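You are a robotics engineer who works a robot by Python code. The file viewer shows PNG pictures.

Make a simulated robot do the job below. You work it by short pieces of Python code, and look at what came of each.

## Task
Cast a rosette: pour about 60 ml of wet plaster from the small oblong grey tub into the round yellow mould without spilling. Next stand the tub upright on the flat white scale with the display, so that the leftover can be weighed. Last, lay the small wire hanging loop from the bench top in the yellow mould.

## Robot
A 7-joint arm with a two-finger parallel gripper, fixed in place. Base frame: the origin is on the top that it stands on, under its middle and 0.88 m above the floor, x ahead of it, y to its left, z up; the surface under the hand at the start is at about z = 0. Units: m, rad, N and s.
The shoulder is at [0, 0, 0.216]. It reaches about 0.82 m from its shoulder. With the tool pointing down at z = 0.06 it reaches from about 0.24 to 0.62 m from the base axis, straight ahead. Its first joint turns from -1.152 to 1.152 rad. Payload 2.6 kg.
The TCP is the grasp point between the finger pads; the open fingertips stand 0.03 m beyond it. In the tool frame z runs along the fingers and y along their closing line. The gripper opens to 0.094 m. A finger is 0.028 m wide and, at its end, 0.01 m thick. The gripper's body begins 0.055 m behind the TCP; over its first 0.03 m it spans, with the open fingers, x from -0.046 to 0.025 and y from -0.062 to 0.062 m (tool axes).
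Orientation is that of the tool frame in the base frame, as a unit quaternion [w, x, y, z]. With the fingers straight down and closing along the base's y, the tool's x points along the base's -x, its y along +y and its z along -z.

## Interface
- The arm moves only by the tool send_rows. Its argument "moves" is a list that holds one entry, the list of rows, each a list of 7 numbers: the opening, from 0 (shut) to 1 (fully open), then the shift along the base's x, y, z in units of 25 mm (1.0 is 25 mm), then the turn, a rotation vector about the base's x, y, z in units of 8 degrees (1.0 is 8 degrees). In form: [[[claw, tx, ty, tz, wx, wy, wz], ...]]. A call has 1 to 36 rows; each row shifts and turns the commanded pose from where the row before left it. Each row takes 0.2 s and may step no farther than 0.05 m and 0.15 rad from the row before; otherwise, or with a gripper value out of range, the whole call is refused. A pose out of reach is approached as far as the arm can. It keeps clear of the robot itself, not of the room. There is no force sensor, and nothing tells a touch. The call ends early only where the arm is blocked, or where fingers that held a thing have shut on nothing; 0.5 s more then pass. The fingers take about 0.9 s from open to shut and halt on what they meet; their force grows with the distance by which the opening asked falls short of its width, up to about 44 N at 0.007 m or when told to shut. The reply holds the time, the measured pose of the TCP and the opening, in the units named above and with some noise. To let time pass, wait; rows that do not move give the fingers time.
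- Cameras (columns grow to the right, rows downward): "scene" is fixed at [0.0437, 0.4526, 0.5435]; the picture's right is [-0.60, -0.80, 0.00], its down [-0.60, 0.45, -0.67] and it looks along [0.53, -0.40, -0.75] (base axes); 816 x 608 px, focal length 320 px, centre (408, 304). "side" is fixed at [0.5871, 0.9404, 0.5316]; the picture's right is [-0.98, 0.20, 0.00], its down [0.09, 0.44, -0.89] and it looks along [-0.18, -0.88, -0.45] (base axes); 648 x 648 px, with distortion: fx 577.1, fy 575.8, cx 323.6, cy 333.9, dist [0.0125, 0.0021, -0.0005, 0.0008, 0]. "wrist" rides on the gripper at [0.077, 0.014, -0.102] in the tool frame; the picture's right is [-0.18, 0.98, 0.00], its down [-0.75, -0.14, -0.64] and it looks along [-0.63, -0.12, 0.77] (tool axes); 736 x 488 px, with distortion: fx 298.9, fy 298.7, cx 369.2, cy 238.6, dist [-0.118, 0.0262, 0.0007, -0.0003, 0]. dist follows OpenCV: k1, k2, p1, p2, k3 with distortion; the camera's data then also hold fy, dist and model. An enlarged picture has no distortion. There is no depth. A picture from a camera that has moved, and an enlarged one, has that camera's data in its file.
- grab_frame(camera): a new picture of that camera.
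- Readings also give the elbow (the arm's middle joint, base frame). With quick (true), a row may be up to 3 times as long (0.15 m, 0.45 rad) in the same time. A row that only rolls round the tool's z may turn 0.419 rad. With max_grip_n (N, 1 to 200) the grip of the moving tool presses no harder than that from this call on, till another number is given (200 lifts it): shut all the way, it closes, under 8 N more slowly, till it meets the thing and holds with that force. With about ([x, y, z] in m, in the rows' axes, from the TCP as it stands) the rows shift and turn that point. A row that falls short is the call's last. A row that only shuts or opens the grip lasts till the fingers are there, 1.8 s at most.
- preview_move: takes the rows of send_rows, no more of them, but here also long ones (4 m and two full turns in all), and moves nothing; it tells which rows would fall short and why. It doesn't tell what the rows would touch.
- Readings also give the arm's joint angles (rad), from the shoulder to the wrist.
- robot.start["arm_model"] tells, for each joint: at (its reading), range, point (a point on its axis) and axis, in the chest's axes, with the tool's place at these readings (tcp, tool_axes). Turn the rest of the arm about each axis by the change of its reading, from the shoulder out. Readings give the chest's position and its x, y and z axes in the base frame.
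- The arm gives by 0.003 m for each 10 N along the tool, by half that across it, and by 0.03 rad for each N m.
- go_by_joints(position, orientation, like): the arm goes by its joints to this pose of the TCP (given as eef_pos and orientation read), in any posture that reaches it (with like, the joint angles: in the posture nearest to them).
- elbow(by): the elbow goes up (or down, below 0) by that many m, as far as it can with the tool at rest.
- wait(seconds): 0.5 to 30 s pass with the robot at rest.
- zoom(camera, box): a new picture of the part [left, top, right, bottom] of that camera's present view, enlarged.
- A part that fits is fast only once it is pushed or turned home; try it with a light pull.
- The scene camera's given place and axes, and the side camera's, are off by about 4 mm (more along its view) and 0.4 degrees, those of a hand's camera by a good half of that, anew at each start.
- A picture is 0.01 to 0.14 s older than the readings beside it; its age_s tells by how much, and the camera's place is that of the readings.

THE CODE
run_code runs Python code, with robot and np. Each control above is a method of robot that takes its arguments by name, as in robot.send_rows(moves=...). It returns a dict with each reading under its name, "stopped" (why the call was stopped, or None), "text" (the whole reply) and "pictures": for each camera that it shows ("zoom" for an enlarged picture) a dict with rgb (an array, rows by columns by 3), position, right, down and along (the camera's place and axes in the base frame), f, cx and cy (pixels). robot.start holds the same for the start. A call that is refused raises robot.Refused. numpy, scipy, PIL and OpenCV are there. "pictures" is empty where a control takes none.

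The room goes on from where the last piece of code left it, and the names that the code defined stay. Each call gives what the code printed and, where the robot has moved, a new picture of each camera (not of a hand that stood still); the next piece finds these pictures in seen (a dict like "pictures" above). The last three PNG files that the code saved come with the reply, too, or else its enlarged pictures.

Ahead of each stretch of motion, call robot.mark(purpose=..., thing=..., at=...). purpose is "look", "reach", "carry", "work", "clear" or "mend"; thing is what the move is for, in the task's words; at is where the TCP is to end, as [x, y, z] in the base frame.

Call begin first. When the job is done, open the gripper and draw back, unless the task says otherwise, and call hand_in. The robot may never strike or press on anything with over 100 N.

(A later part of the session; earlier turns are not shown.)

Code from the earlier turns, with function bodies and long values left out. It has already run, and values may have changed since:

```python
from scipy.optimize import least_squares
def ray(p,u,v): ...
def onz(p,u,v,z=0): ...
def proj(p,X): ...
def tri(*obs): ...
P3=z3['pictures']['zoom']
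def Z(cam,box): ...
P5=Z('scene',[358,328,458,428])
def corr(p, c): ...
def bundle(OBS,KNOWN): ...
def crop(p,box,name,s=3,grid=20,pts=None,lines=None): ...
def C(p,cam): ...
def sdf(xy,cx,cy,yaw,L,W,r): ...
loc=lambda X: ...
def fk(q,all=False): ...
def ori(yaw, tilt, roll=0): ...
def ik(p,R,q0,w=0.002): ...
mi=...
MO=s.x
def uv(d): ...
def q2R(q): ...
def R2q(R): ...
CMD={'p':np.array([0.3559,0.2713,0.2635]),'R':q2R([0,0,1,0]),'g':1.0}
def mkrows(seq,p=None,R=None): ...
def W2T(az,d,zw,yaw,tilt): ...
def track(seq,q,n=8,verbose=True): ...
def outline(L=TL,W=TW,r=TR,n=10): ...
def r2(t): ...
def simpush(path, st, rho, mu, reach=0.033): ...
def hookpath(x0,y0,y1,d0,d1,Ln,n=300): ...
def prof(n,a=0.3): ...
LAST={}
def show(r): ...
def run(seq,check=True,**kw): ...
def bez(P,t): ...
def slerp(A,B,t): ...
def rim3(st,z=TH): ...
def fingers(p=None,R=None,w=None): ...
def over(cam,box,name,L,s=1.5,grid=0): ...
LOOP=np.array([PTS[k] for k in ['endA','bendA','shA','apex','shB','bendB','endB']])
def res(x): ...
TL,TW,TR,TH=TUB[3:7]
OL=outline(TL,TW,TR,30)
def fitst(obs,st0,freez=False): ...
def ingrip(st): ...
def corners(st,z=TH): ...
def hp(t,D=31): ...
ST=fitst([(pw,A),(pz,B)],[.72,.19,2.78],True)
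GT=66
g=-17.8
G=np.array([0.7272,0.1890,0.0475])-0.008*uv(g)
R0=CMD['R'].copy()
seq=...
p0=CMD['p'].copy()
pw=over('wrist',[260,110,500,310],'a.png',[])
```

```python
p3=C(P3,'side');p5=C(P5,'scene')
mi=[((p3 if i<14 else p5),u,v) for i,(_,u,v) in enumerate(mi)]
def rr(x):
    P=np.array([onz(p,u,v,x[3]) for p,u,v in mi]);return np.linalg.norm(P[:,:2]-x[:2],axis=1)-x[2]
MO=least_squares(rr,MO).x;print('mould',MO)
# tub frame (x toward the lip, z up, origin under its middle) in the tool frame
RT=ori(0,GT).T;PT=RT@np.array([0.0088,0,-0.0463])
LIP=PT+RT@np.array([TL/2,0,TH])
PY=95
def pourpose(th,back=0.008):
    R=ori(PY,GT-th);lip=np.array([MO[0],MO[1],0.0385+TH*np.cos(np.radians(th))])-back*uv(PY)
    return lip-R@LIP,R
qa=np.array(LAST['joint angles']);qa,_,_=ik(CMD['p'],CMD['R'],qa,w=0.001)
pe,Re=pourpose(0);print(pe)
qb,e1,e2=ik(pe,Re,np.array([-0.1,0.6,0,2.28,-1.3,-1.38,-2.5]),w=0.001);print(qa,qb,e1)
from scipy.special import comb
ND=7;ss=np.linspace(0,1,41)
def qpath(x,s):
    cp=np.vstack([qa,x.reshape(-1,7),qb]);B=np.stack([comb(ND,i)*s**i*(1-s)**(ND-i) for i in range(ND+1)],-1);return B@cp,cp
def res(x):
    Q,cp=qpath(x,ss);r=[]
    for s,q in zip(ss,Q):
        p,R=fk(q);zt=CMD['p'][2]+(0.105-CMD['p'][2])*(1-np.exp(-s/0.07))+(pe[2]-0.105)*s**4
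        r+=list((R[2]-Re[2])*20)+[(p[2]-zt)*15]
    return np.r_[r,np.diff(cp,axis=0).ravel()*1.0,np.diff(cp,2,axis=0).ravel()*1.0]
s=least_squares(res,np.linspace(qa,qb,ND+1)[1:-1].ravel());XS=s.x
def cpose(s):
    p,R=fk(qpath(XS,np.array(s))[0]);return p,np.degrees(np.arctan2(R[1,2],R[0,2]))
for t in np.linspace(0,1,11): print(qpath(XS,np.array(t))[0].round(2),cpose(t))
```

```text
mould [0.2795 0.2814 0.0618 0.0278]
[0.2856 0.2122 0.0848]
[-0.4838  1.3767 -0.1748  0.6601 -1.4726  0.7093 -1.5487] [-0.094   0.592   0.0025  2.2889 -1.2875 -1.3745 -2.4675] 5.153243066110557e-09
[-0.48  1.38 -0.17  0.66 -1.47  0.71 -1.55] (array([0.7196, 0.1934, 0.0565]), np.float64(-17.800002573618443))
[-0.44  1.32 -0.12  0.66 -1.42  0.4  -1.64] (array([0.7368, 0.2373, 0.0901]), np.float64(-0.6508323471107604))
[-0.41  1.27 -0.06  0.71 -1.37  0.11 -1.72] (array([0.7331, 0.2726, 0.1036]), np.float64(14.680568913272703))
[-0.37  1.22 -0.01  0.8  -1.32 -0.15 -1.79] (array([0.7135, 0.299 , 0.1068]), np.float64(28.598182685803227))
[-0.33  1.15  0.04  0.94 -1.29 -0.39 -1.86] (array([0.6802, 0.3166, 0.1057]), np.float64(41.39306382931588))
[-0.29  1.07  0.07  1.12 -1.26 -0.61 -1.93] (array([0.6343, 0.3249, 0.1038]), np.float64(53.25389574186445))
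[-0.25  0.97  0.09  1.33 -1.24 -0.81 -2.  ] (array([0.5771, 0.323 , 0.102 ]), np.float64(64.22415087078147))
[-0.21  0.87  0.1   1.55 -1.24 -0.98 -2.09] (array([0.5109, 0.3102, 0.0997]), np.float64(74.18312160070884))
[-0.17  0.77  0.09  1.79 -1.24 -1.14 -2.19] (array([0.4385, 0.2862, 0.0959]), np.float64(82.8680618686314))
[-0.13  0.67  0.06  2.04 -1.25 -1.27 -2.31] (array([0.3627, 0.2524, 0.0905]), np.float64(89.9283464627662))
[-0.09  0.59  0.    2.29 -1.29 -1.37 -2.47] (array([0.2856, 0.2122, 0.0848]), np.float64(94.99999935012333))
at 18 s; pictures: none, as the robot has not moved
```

```python
seqC=[(cpose(t)[0],ori(cpose(t)[1],GT),0.0) for t in prof(30,0.25)]
seqC[-1]=(pe,Re,0.0)
q=track(seqC,qa,n=2)
probe=[(*pourpose(38),0),(*pourpose(0),0),(np.array([0.41,0.15,0.085]),ori(50,66),0),(np.array([0.49,0.048,0.066]),ori(10,66),0)]
track(probe,q,n=12)
print(robot.preview_move(moves=[mkrows(seqC+probe)])['text'])
```

```text
[0.721 0.195 0.058] [-0.48  1.37 -0.17  0.66 -1.47  0.7  -1.55] 0.0
[0.724 0.201 0.064] [-0.47  1.37 -0.16  0.66 -1.47  0.66 -1.57] 0.0
[0.729 0.211 0.072] [-0.46  1.35 -0.14  0.65 -1.47  0.6  -1.59] 0.0
[0.733 0.223 0.081] [-0.45  1.34 -0.11  0.65 -1.47  0.52 -1.61] 0.0
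[0.737 0.236 0.089] [-0.43  1.32 -0.08  0.66 -1.47  0.42 -1.64] 0.0
[0.738 0.25  0.096] [-0.41  1.3  -0.05  0.67 -1.47  0.32 -1.67] 0.0
[0.736 0.264 0.101] [-0.39  1.28 -0.01  0.69 -1.47  0.21 -1.68] 0.0
[0.731 0.277 0.105] [-0.38  1.26  0.01  0.72 -1.48  0.1  -1.68] 0.0
[0.724 0.288 0.106] [-0.4   1.24 -0.08  0.75 -1.38 -0.06 -1.67] 0.0001
[0.714 0.298 0.107] [-0.4   1.22 -0.09  0.8  -1.29 -0.17 -1.74] 0.0
[0.703 0.307 0.107] [-0.38  1.2  -0.07  0.85 -1.26 -0.27 -1.79] 0.0
[0.689 0.313 0.106] [-0.37  1.17 -0.04  0.91 -1.25 -0.37 -1.82] 0.0
[0.673 0.319 0.105] [-0.35  1.14 -0.01  0.97 -1.24 -0.46 -1.86] 0.0
[0.654 0.323 0.105] [-0.33  1.1   0.01  1.04 -1.24 -0.55 -1.89] 0.0
[0.634 0.325 0.104] [-0.31  1.07  0.04  1.12 -1.24 -0.63 -1.92] 0.0
[0.612 0.325 0.103] [-0.29  1.03  0.06  1.2  -1.24 -0.7  -1.95] 0.0
[0.589 0.324 0.102] [-0.26  0.99  0.08  1.29 -1.24 -0.78 -1.99] 0.0
[0.563 0.321 0.102] [-0.24  0.95  0.1   1.37 -1.24 -0.85 -2.02] 0.0
[0.536 0.316 0.101] [-0.22  0.91  0.11  1.47 -1.25 -0.91 -2.06] 0.0
[0.508 0.309 0.1  ] [-0.19  0.87  0.12  1.56 -1.25 -0.97 -2.1 ] 0.0
[0.479 0.301 0.098] [-0.17  0.83  0.13  1.66 -1.26 -1.03 -2.14] 0.0
[0.45  0.29  0.097] [-0.14  0.79  0.14  1.76 -1.27 -1.09 -2.18] 0.0
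[0.419 0.278 0.095] [-0.12  0.75  0.14  1.86 -1.28 -1.14 -2.23] 0.0
[0.389 0.265 0.092] [-0.09  0.71  0.14  1.96 -1.28 -1.19 -2.28] 0.0
[0.361 0.251 0.09 ] [-0.07  0.67  0.13  2.05 -1.29 -1.23 -2.33] 0.0
[0.335 0.239 0.088] [-0.05  0.65  0.12  2.13 -1.31 -1.26 -2.38] 0.0
[0.314 0.228 0.087] [-0.03  0.62  0.11  2.2  -1.32 -1.28 -2.42] 0.0
[0.299 0.219 0.086] [-0.02  0.61  0.11  2.25 -1.33 -1.3  -2.45] 0.0
[0.289 0.214 0.085] [-0.01  0.6   0.1   2.28 -1.33 -1.31 -2.47] 0.0
[0.286 0.212 0.085] [-0.01  0.59  0.1   2.29 -1.33 -1.31 -2.48] 0.0
[0.284 0.229 0.113] [-0.47  0.25 -0.04  2.2  -2.14 -0.79 -1.65] 0.0
[0.286 0.212 0.085] [-0.01  0.59  0.1   2.29 -1.33 -1.32 -2.48] 0.0
[0.41  0.15  0.085] [ 0.05  0.58  0.09  2.33 -0.64 -1.13 -2.66] 0.0
[0.49  0.048 0.066] [-0.02  0.67  0.03  2.25  0.15 -1.08 -2.84] 0.0
every row is in reach
at 18 s; pictures: scene, wrist, side
```

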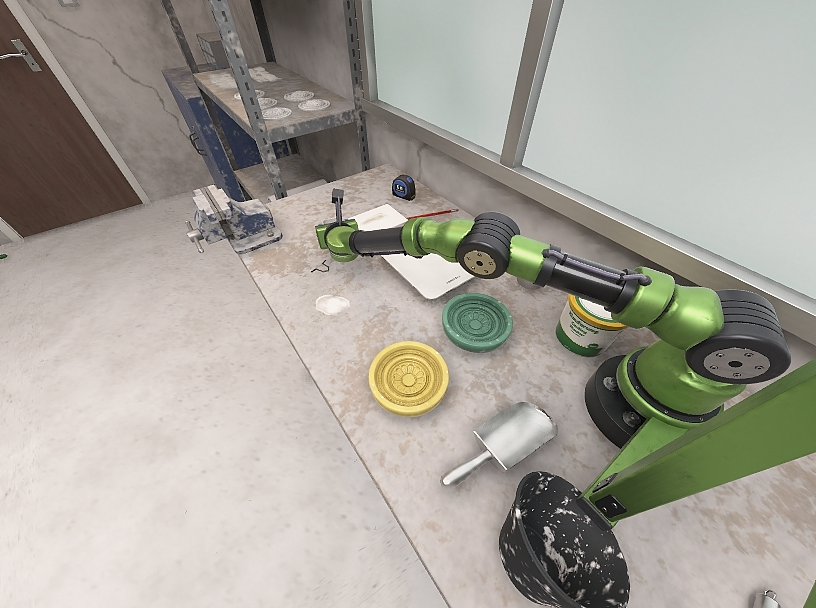

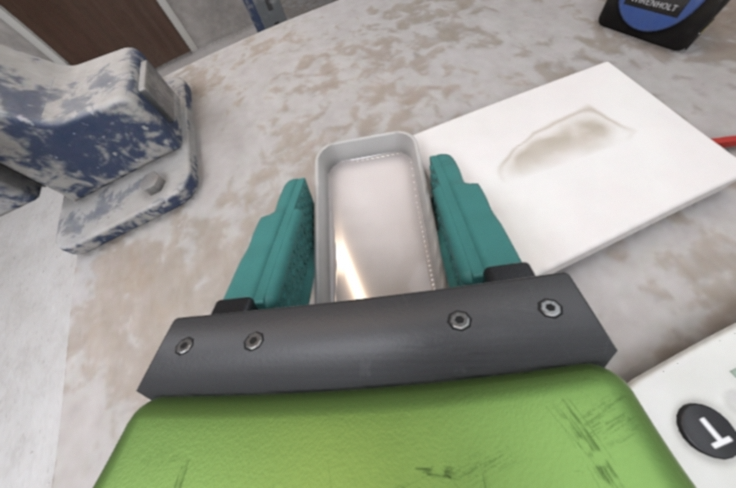

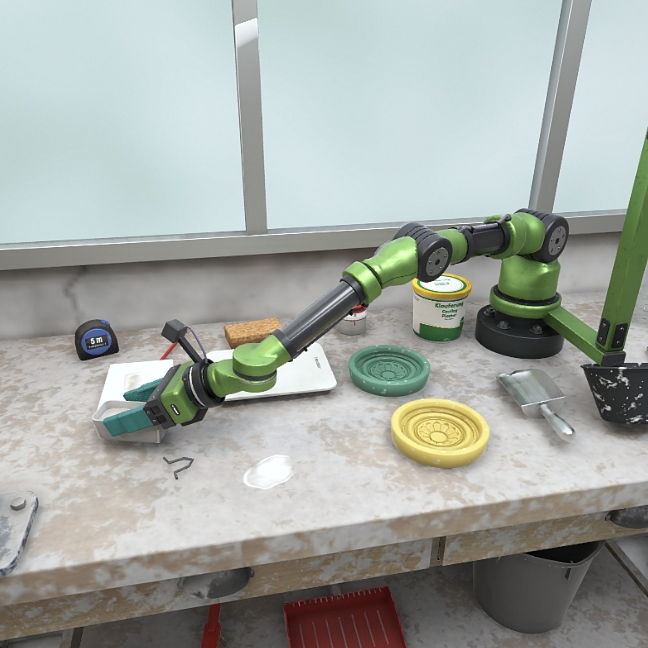

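```python
ok=True
for dr in (-0.004,-0.002,0.002,0.004):
    sq=[(p+dr*uv(20)*np.exp(-((i-7.5)/4)**2),R,g) for i,(p,R,g) in enumerate(seqC)]
    t=robot.preview_move(moves=[mkrows(sq+probe)])['text'];print(dr,t);ok&='every row' in t
if ok:
    robot.mark(purpose='carry',thing='small oblong grey tub',at=[float(v) for v in pe])
    r=run(seqC)
    pw=over('wrist',[260,110,500,310],'a.png',[])
    pz=over('side',[370,330,510,470],'b.png',[])
    pc=over('scene',[340,290,480,430],'c.png',[])
```

```text
-0.004 every row is in reach
-0.002 every row is in reach
0.002 every row is in reach
0.004 would fall short: row 14, 15, 16, 17, 18, 19, 20, 21, 22, 23, 24, 25, 26, 27, 28, 29, 30, 31, 32, 33 (row 14: joint 7 at its end (1 is at the shoulder); short by 0.016 m and 0.087 rad; another posture of the arm reaches the last pose)
at 18 s; pictures: scene, wrist, side
```

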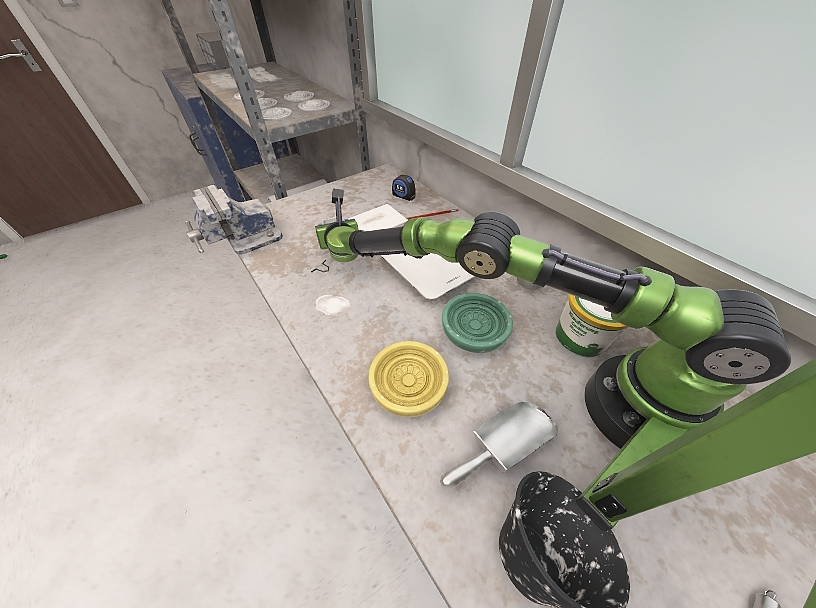

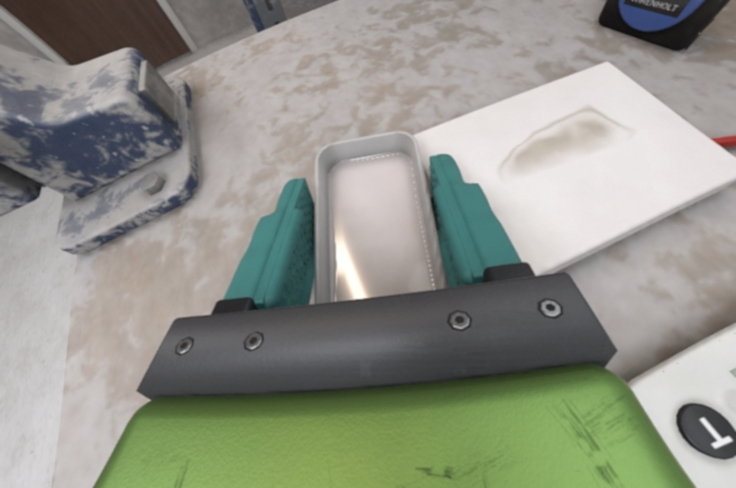

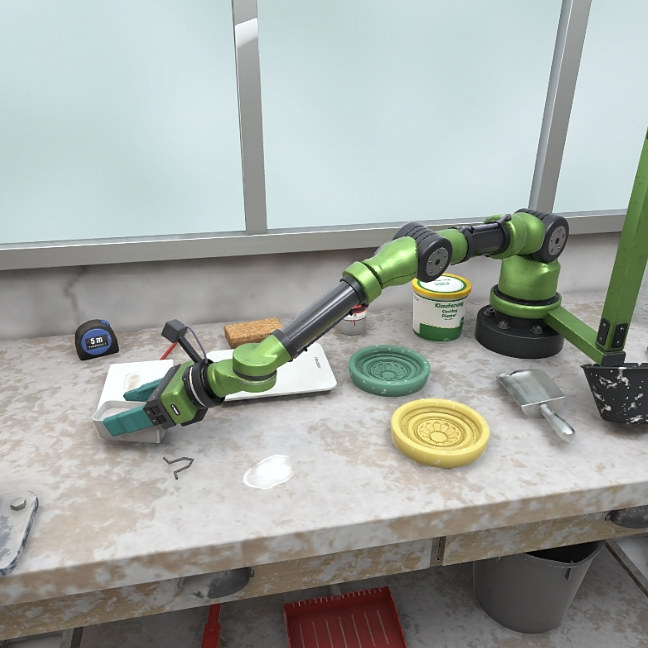

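```python
for dr in (-0.012,-0.010,-0.008,-0.007,-0.006,-0.005,-0.003,-0.001,0.001,0.003):
    sq=[(p+dr*uv(20)*np.exp(-((i-7.5)/4)**2),R,g) for i,(p,R,g) in enumerate(seqC)]
    t=robot.preview_move(moves=[mkrows(sq+probe)])['text'];print(dr,t[:60])
```

```text
-0.012 every row is in reach
-0.01 every row is in reach
-0.008 every row is in reach
-0.007 every row is in reach
-0.006 every row is in reach
-0.005 every row is in reach
-0.003 every row is in reach
-0.001 every row is in reach
0.001 every row is in reach
0.003 every row is in reach
at 18 s; pictures: scene, wrist, side
```

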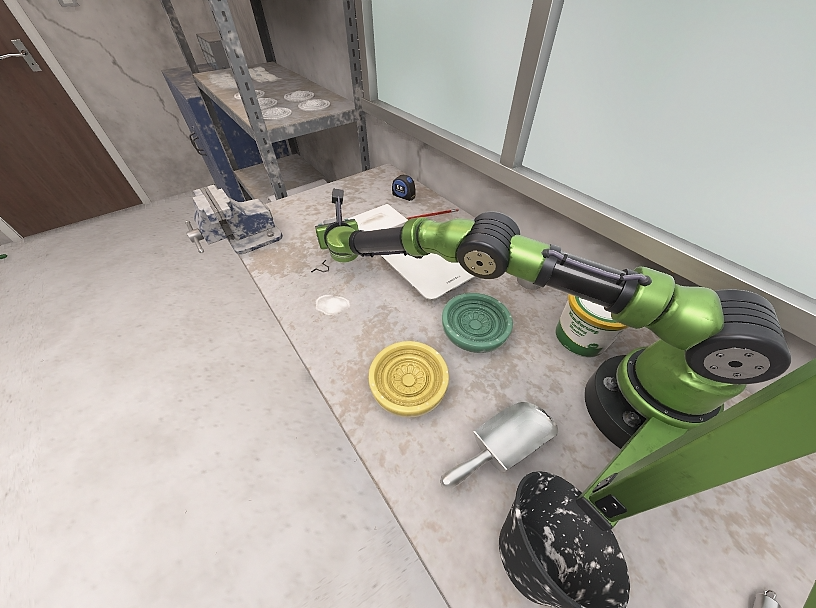

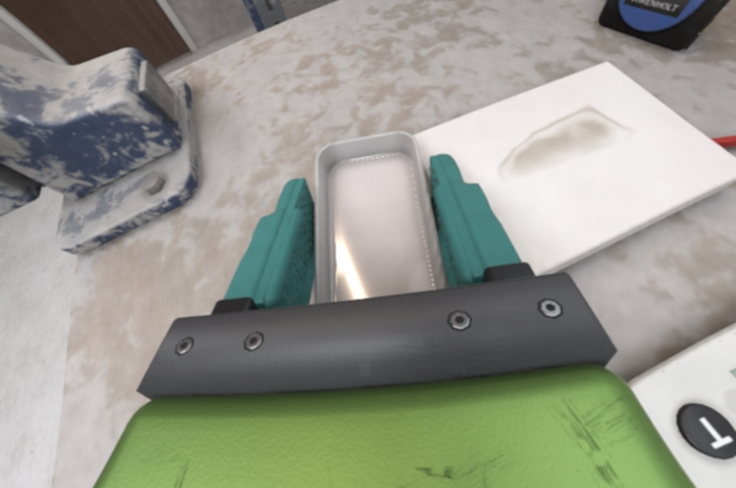

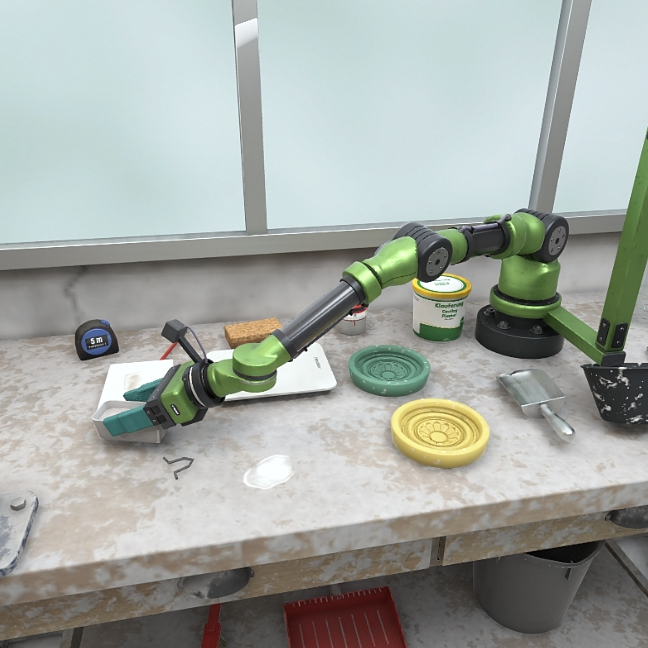

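```python
sq=[(p-0.002*uv(20)*np.exp(-((i-7.5)/4)**2),R,g) for i,(p,R,g) in enumerate(seqC)]
robot.mark(purpose='carry',thing='small oblong grey tub',at=[float(v) for v in pe])
r=run(sq)
pw=over('wrist',[260,110,500,310],'a.png',[])
pz=over('side',[370,330,510,470],'b.png',[])
pc=over('scene',[340,290,480,430],'c.png',[])
```

```text
t 24.7 stopped stopped in row 26: the arm was blocked; the commanded pose is now the measured one pos [0.3936, 0.2807, 0.0923] err [0.108  0.0685 0.0075] roterr [ 0.02 -0.66 -7.55] w 0.0578 
 q [0.572, 1.127, 1.086, 1.936, -2.354, -0.408, -2.033] elbow [0.2518, -0.1349, 0.3374]
time_s: 24.7
eef_pos: [0.3936, 0.2807, 0.0923]
orientation: [-0.373, 0.604, 0.582, 0.397]
width: 0.0578
joint angles: [0.572, 1.127, 1.086, 1.936, -2.354, -0.408, -2.033]
elbow: [0.2518, -0.1349, 0.3374]
joints allow a turn about the tool's z of: [5.236, -1.222]
chest position: [-0.0001, 0.0011, 0.2167]
chest axes: [[1.0, 0.0, 0.0], [0.0, 1.0, 0.0], [0.0, 0.0, 1.0]]
stopped in row 26: the arm was blocked; the commanded pose is now the measured one
at 25 s; pictures: scene, wrist, side, a.png, b.png, c.png
```

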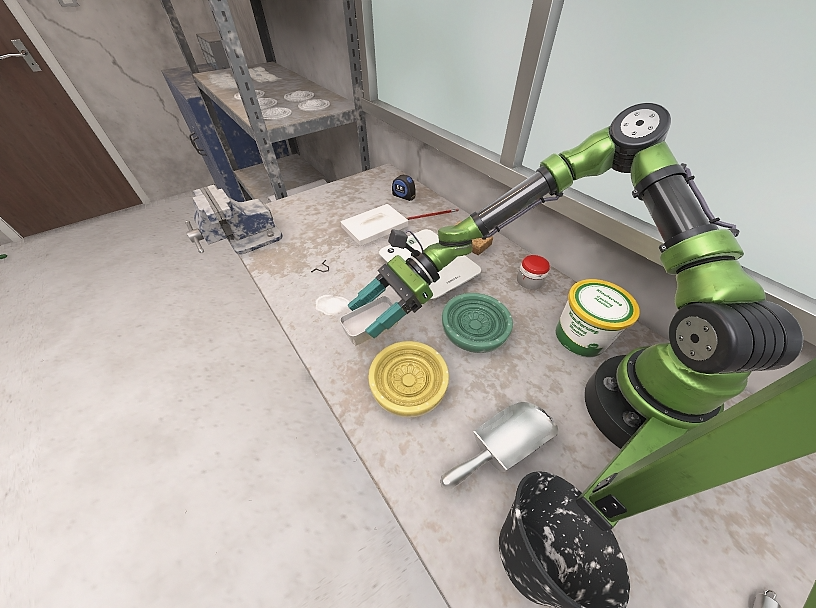

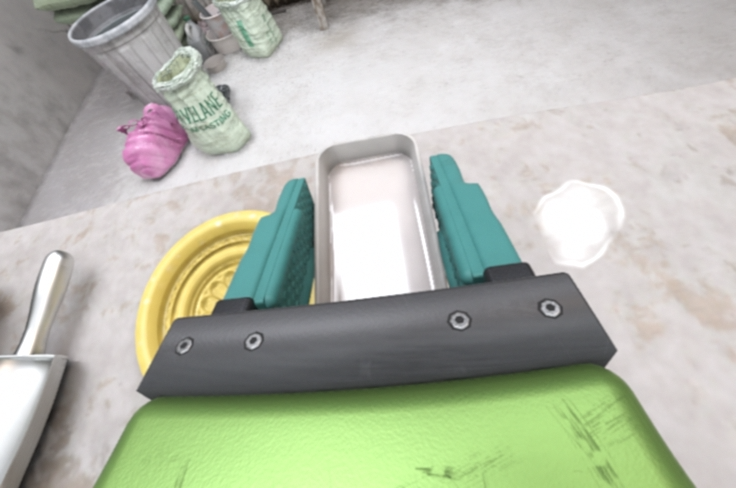

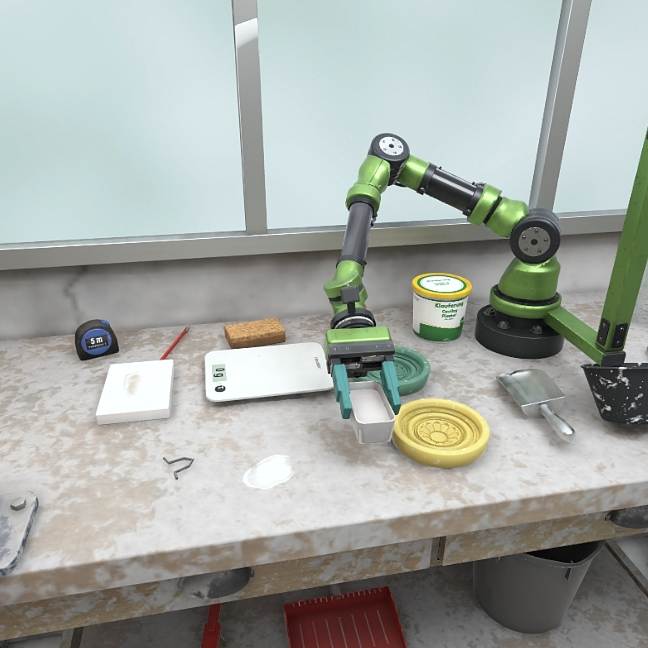

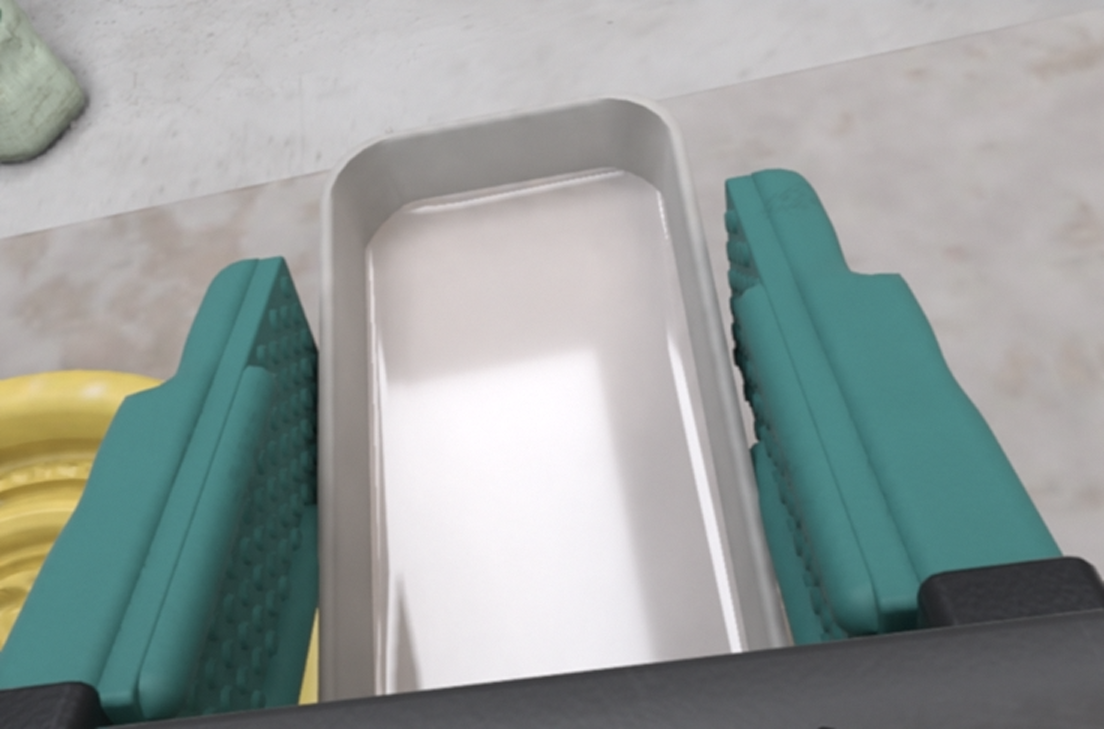

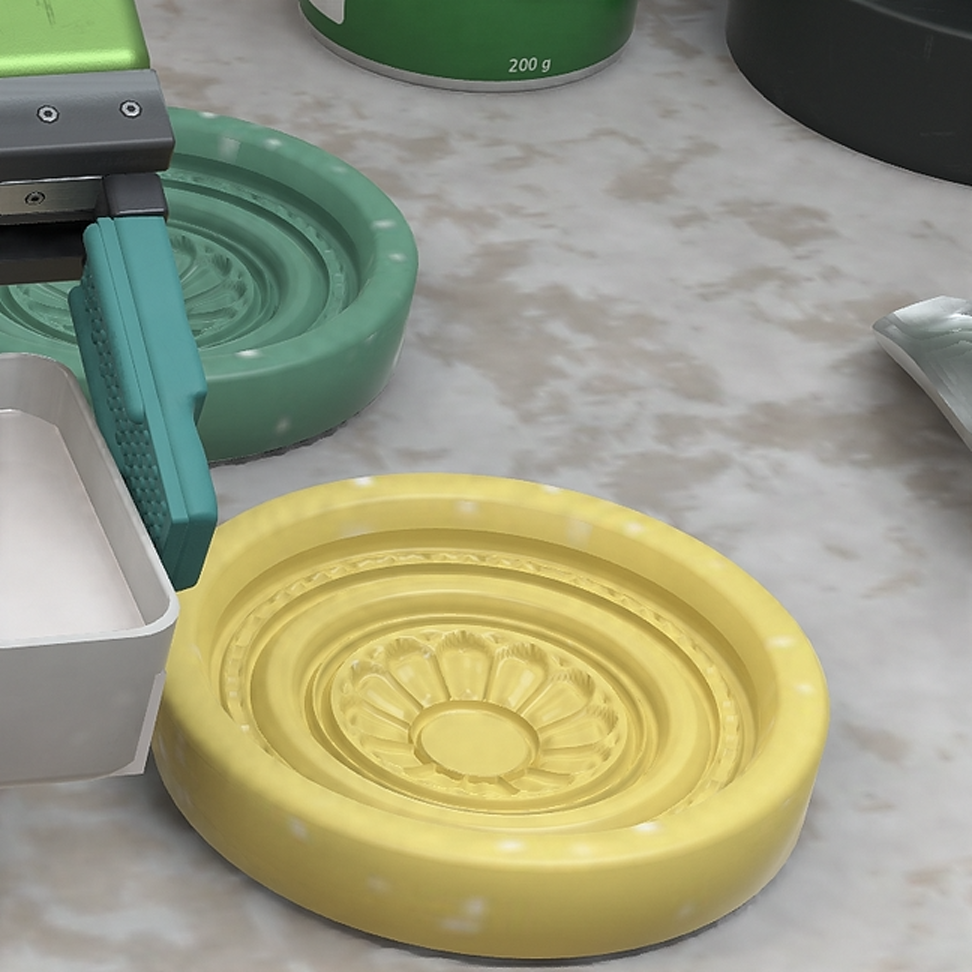

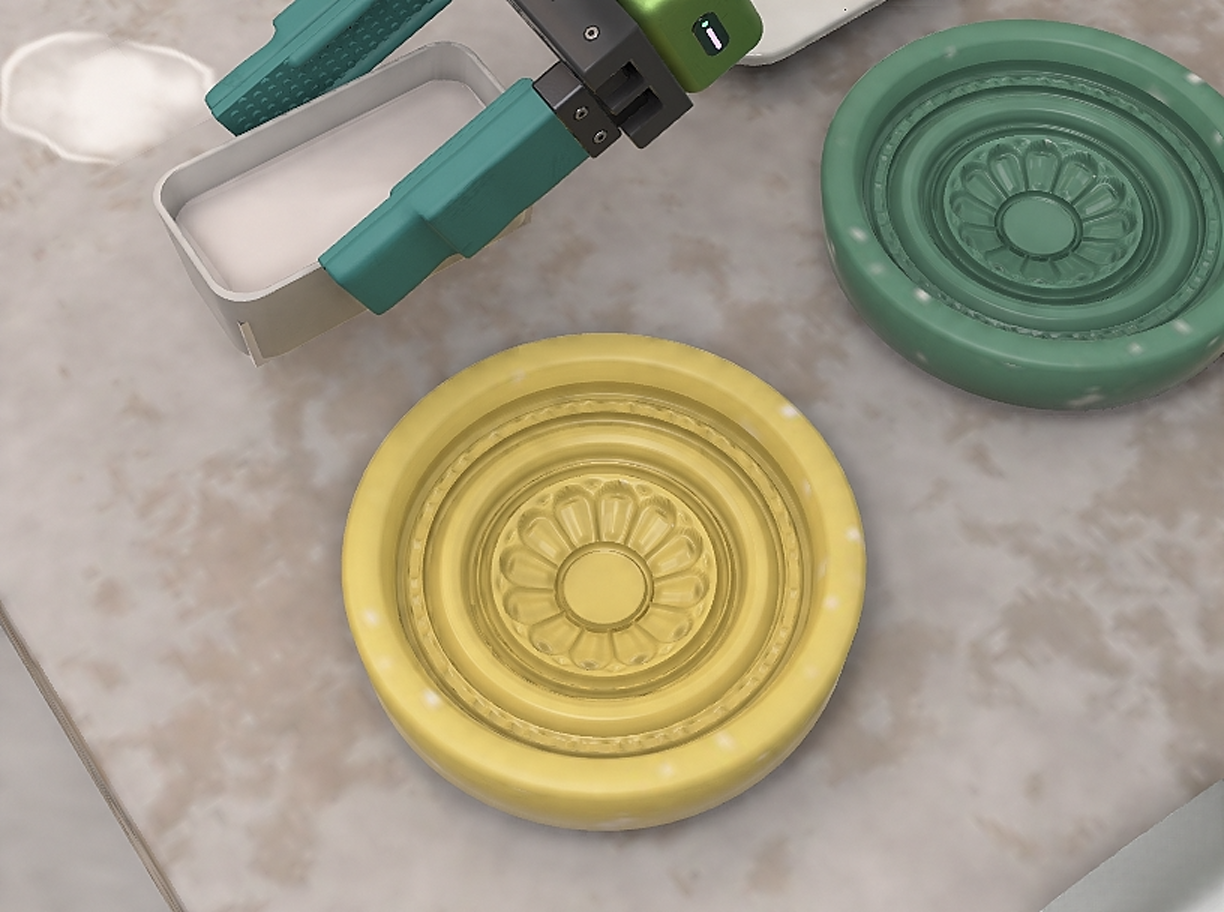

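```python
CMD['p']=np.array(LAST['eef_pos']);CMD['R']=q2R(LAST['orientation'])
for dr in (-0.002,-0.005,0.002):
    sq2=[(p+dr*uv(20)*np.exp(-((i-7.5)/4)**2),R,g) for i,(p,R,g) in enumerate(seqC)]
    print(dr,track(sq2[:24],qa,n=6,verbose=False))
ps=C(seen['side'],'side');pc=C(seen['scene'],'scene')
print('mullion foot',tri((ps,246,232),(pc,501,163)),tri((ps,268,230),(pc,513,167)))
print('bench back edge',onz(ps,150,328),onz(ps,300,315),onz(pc,520,245))
A1=Z('scene',[560,60,740,200]);A2=Z('side',[320,100,460,240]);A3=Z('side',[60,380,400,560])
```

```text
-0.002 [ 0.6259  1.1368  1.0952  1.9556 -2.4261 -0.4355 -1.9726]
-0.005 [ 0.6541  1.1905  1.1466  1.9556 -2.6126 -0.4012 -1.8346]
0.002 [ 0.1314  0.7505  0.4127  1.9556 -1.4593 -1.0003 -2.3211]
mullion foot (array([ 0.5205, -0.1689,  0.2013]), [np.float64(0.0032726236333932013), np.float64(0.003272623633393232)]) (array([ 0.4786, -0.1601,  0.2075]), [np.float64(0.0012486654372533422), np.float64(0.0012486654372534493)])
bench back edge [ 0.732  -0.1986  0.    ] [ 0.4123 -0.2029  0.    ] [ 0.4265 -0.2018  0.    ]
at 25 s; pictures: 086_zoom.png, 087_zoom.png, 088_zoom.png
```

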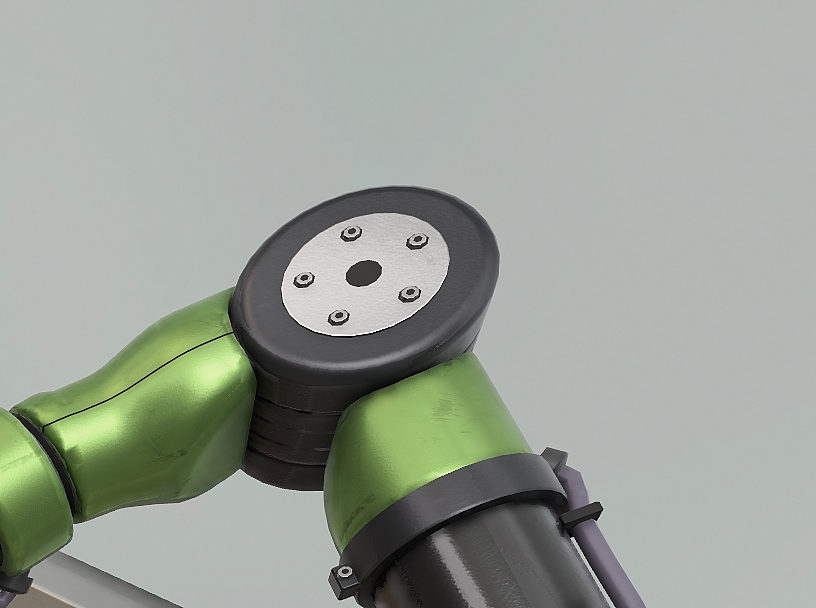

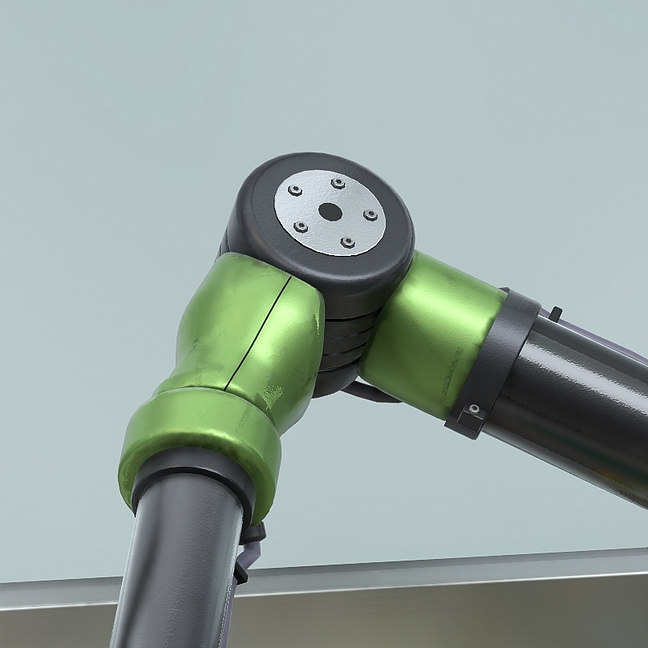

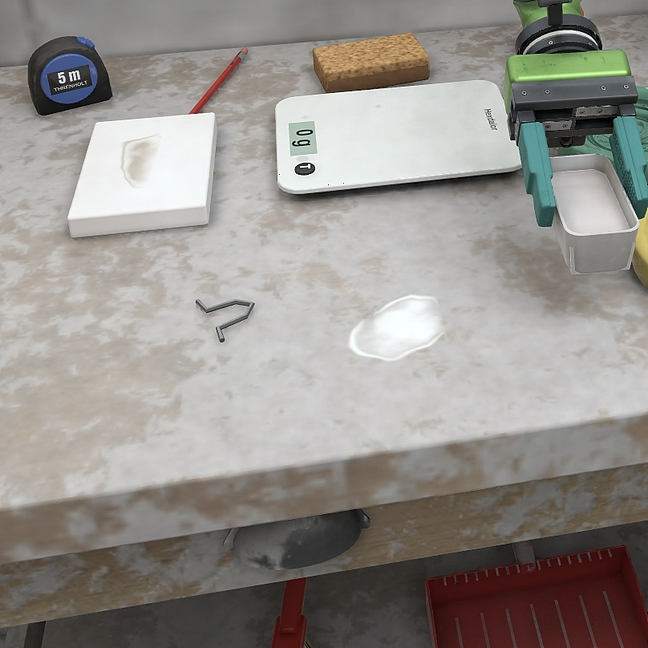

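```python
robot.mark(purpose='mend',thing='small oblong grey tub',at=[float(v) for v in CMD['p']])
r=robot.elbow(by=0.10);LAST.clear();LAST.update(r);show(r);print(r['text'])
def predict(seq,n=4,every=3):
    q,_,_=ik(CMD['p'],CMD['R'],np.array(LAST['joint angles']),w=0.001);E=[]
    for i,s in enumerate(seq):
        q2=track([s],q,n=n,verbose=False);e=fk(q2,True)[2][3];E.append(e)
        if i%every==every-1 or i==len(seq)-1: print(i,s[0].round(3),q2.round(2),'dq %.2f'%np.abs(q2-q).max(),'elbow',e.round(3))
        q=q2
    E=np.array(E);print('elbow min y %.3f min z %.3f'%(E[:,1].min(),E[:,2].min()));return q,E
```

```text
t 26.6 stopped None pos [0.3935, 0.2808, 0.0925] err [-0.0001  0.0001  0.0002] roterr [ 0.05  0.04 -0.07] w 0.0578 
 q [-0.14, 0.712, 0.133, 1.936, -1.251, -1.164, -2.288] elbow [0.222, 0.0367, 0.4324]
time_s: 26.6
eef_pos: [0.3935, 0.2808, 0.0925]
orientation: [-0.373, 0.604, 0.581, 0.397]
width: 0.0578
joint angles: [-0.14, 0.712, 0.133, 1.936, -1.251, -1.164, -2.288]
elbow: [0.222, 0.0367, 0.4324]
chest position: [-0.0001, 0.0011, 0.2167]
chest axes: [[1.0, 0.0, 0.0], [0.0, 1.0, 0.0], [0.0, 0.0, 1.0]]
at 27 s; pictures: scene, wrist, side
```

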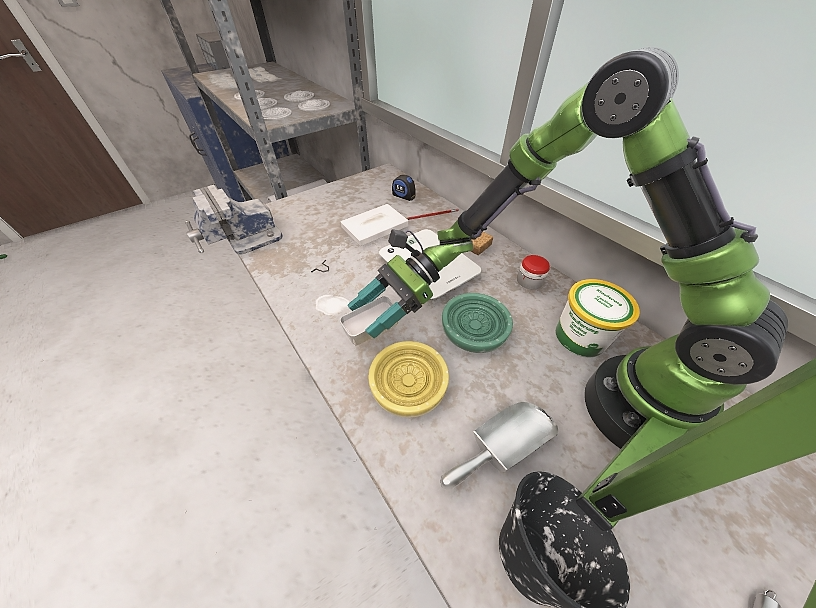

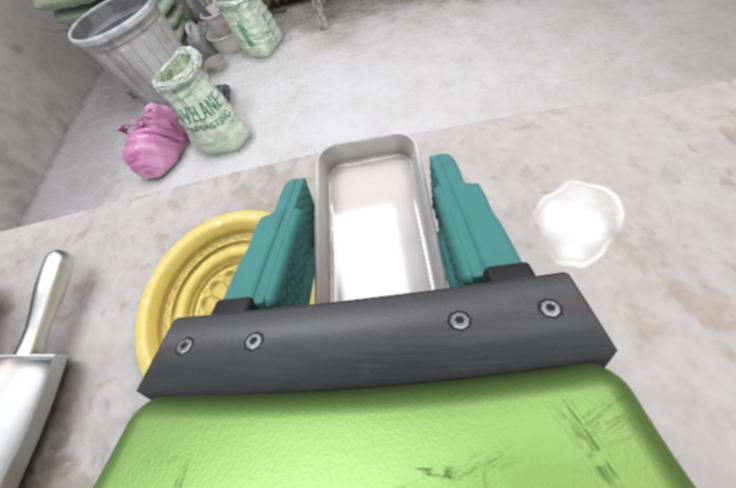

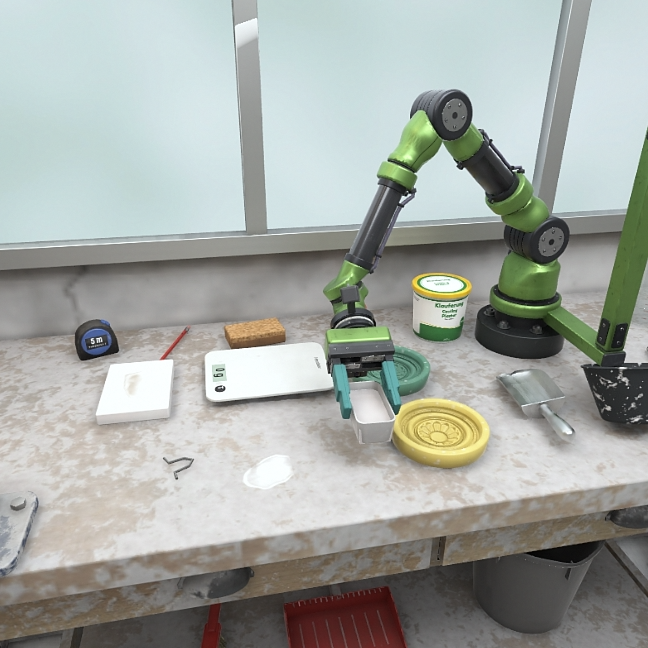

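```python
ZB=0.002
def half(z): return 0.0465+(z-ZB)*0.0021/0.0254,0.0210+(z-ZB)*0.0023/0.0254
zz=np.linspace(ZB,TH,400);zz=(zz[1:]+zz[:-1])/2;dz=zz[1]-zz[0]
def vol_plane(z0,sl):
    # surface z = z0 + sl*x in the tub frame
    A_,B_=half(zz)
    if abs(sl)<1e-6: return (4*A_*B_*(zz<z0)).sum()*dz*1e6
    return (2*B_*(A_-np.clip((zz-z0)/sl,-A_,A_))).sum()*dz*1e6
def vret(th,head=0): sl=np.tan(np.radians(th));return vol_plane(TH+head/np.cos(np.radians(th))-sl*half(TH)[0],sl)
V0=vol_plane(0.0274,0);print(V0)
for th in (12,14,18,22,26,30,32,34,36,38): print(th,round(V0-vret(th),1),round(V0-vret(th,0.002),1))
p0=CMD['p'].copy();R0=CMD['R'].copy()
seq=[(bez([p0,pe],t),slerp(R0,Re,t),0.0) for t in prof(11,0.45)]
q,E=predict(seq+[(*pourpose(t),0) for t in (10,20,30,38)])
if E[:,1].min()>-0.08:
    robot.mark(purpose='carry',thing='small oblong grey tub',at=[float(v) for v in pe])
    r=run(seq)
def tubT(X,p=None,R=None):
    p=np.array(LAST['eef_pos']) if p is None else p;R=q2R(LAST['orientation']) if R is None else R
    return (np.atleast_2d(X)@RT.T+PT)@R.T+p
RIM=np.c_[OL,np.full(len(OL),TH)]
def box(z): A_,B_=half(z);return np.array([[A_,B_,z],[A_,-B_,z],[-A_,-B_,z],[-A_,B_,z],[A_,B_,z]])
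L=[tubT(RIM),tubT(box(0.0274)),tubT(box(ZB))]
pw=over('wrist',[260,110,500,310],'a.png',L[:2])
pz=over('side',[385,350,495,460],'b.png',L)
pc=over('scene',[350,300,470,420],'c.png',L)
```

```text
107.19036150459864
12 -8.0 -17.0
14 -0.0 -9.0
18 16.1 7.1
22 32.4 23.3
26 45.7 37.9
30 55.6 48.8
32 59.7 53.3
34 63.4 57.3
36 66.7 60.9
38 69.8 64.2
2 [0.374 0.268 0.091] [-0.12  0.69  0.13  2.   -1.26 -1.2  -2.32] dq 0.04 elbow [0.217 0.03  0.438]
5 [0.332 0.242 0.088] [-0.07  0.64  0.11  2.14 -1.28 -1.26 -2.4 ] dq 0.05 elbow [0.206 0.019 0.449]
8 [0.295 0.218 0.085] [-0.04  0.6   0.08  2.26 -1.31 -1.32 -2.46] dq 0.03 elbow [0.198 0.01  0.457]
11 [0.285 0.214 0.095] [-0.13  0.45  0.04  2.3  -1.45 -1.16 -2.36] dq 0.17 elbow [0.16  0.022 0.483]
14 [0.284 0.229 0.113] [-0.48  0.25 -0.06  2.2  -2.13 -0.79 -1.66] dq 0.27 elbow [0.092 0.047 0.51 ]
elbow min y 0.008 min z 0.433
t 29.1 stopped None pos [0.2833, 0.2118, 0.0858] err [-0.0023 -0.0004  0.001 ] roterr [-0.04 -0.01 -0.08] w 0.0577 
 q [-0.017, 0.586, 0.086, 2.299, -1.323, -1.325, -2.484] elbow [0.1944, 0.0049, 0.4564]
at 29 s; pictures: scene, wrist, side, a.png, b.png, c.png
```

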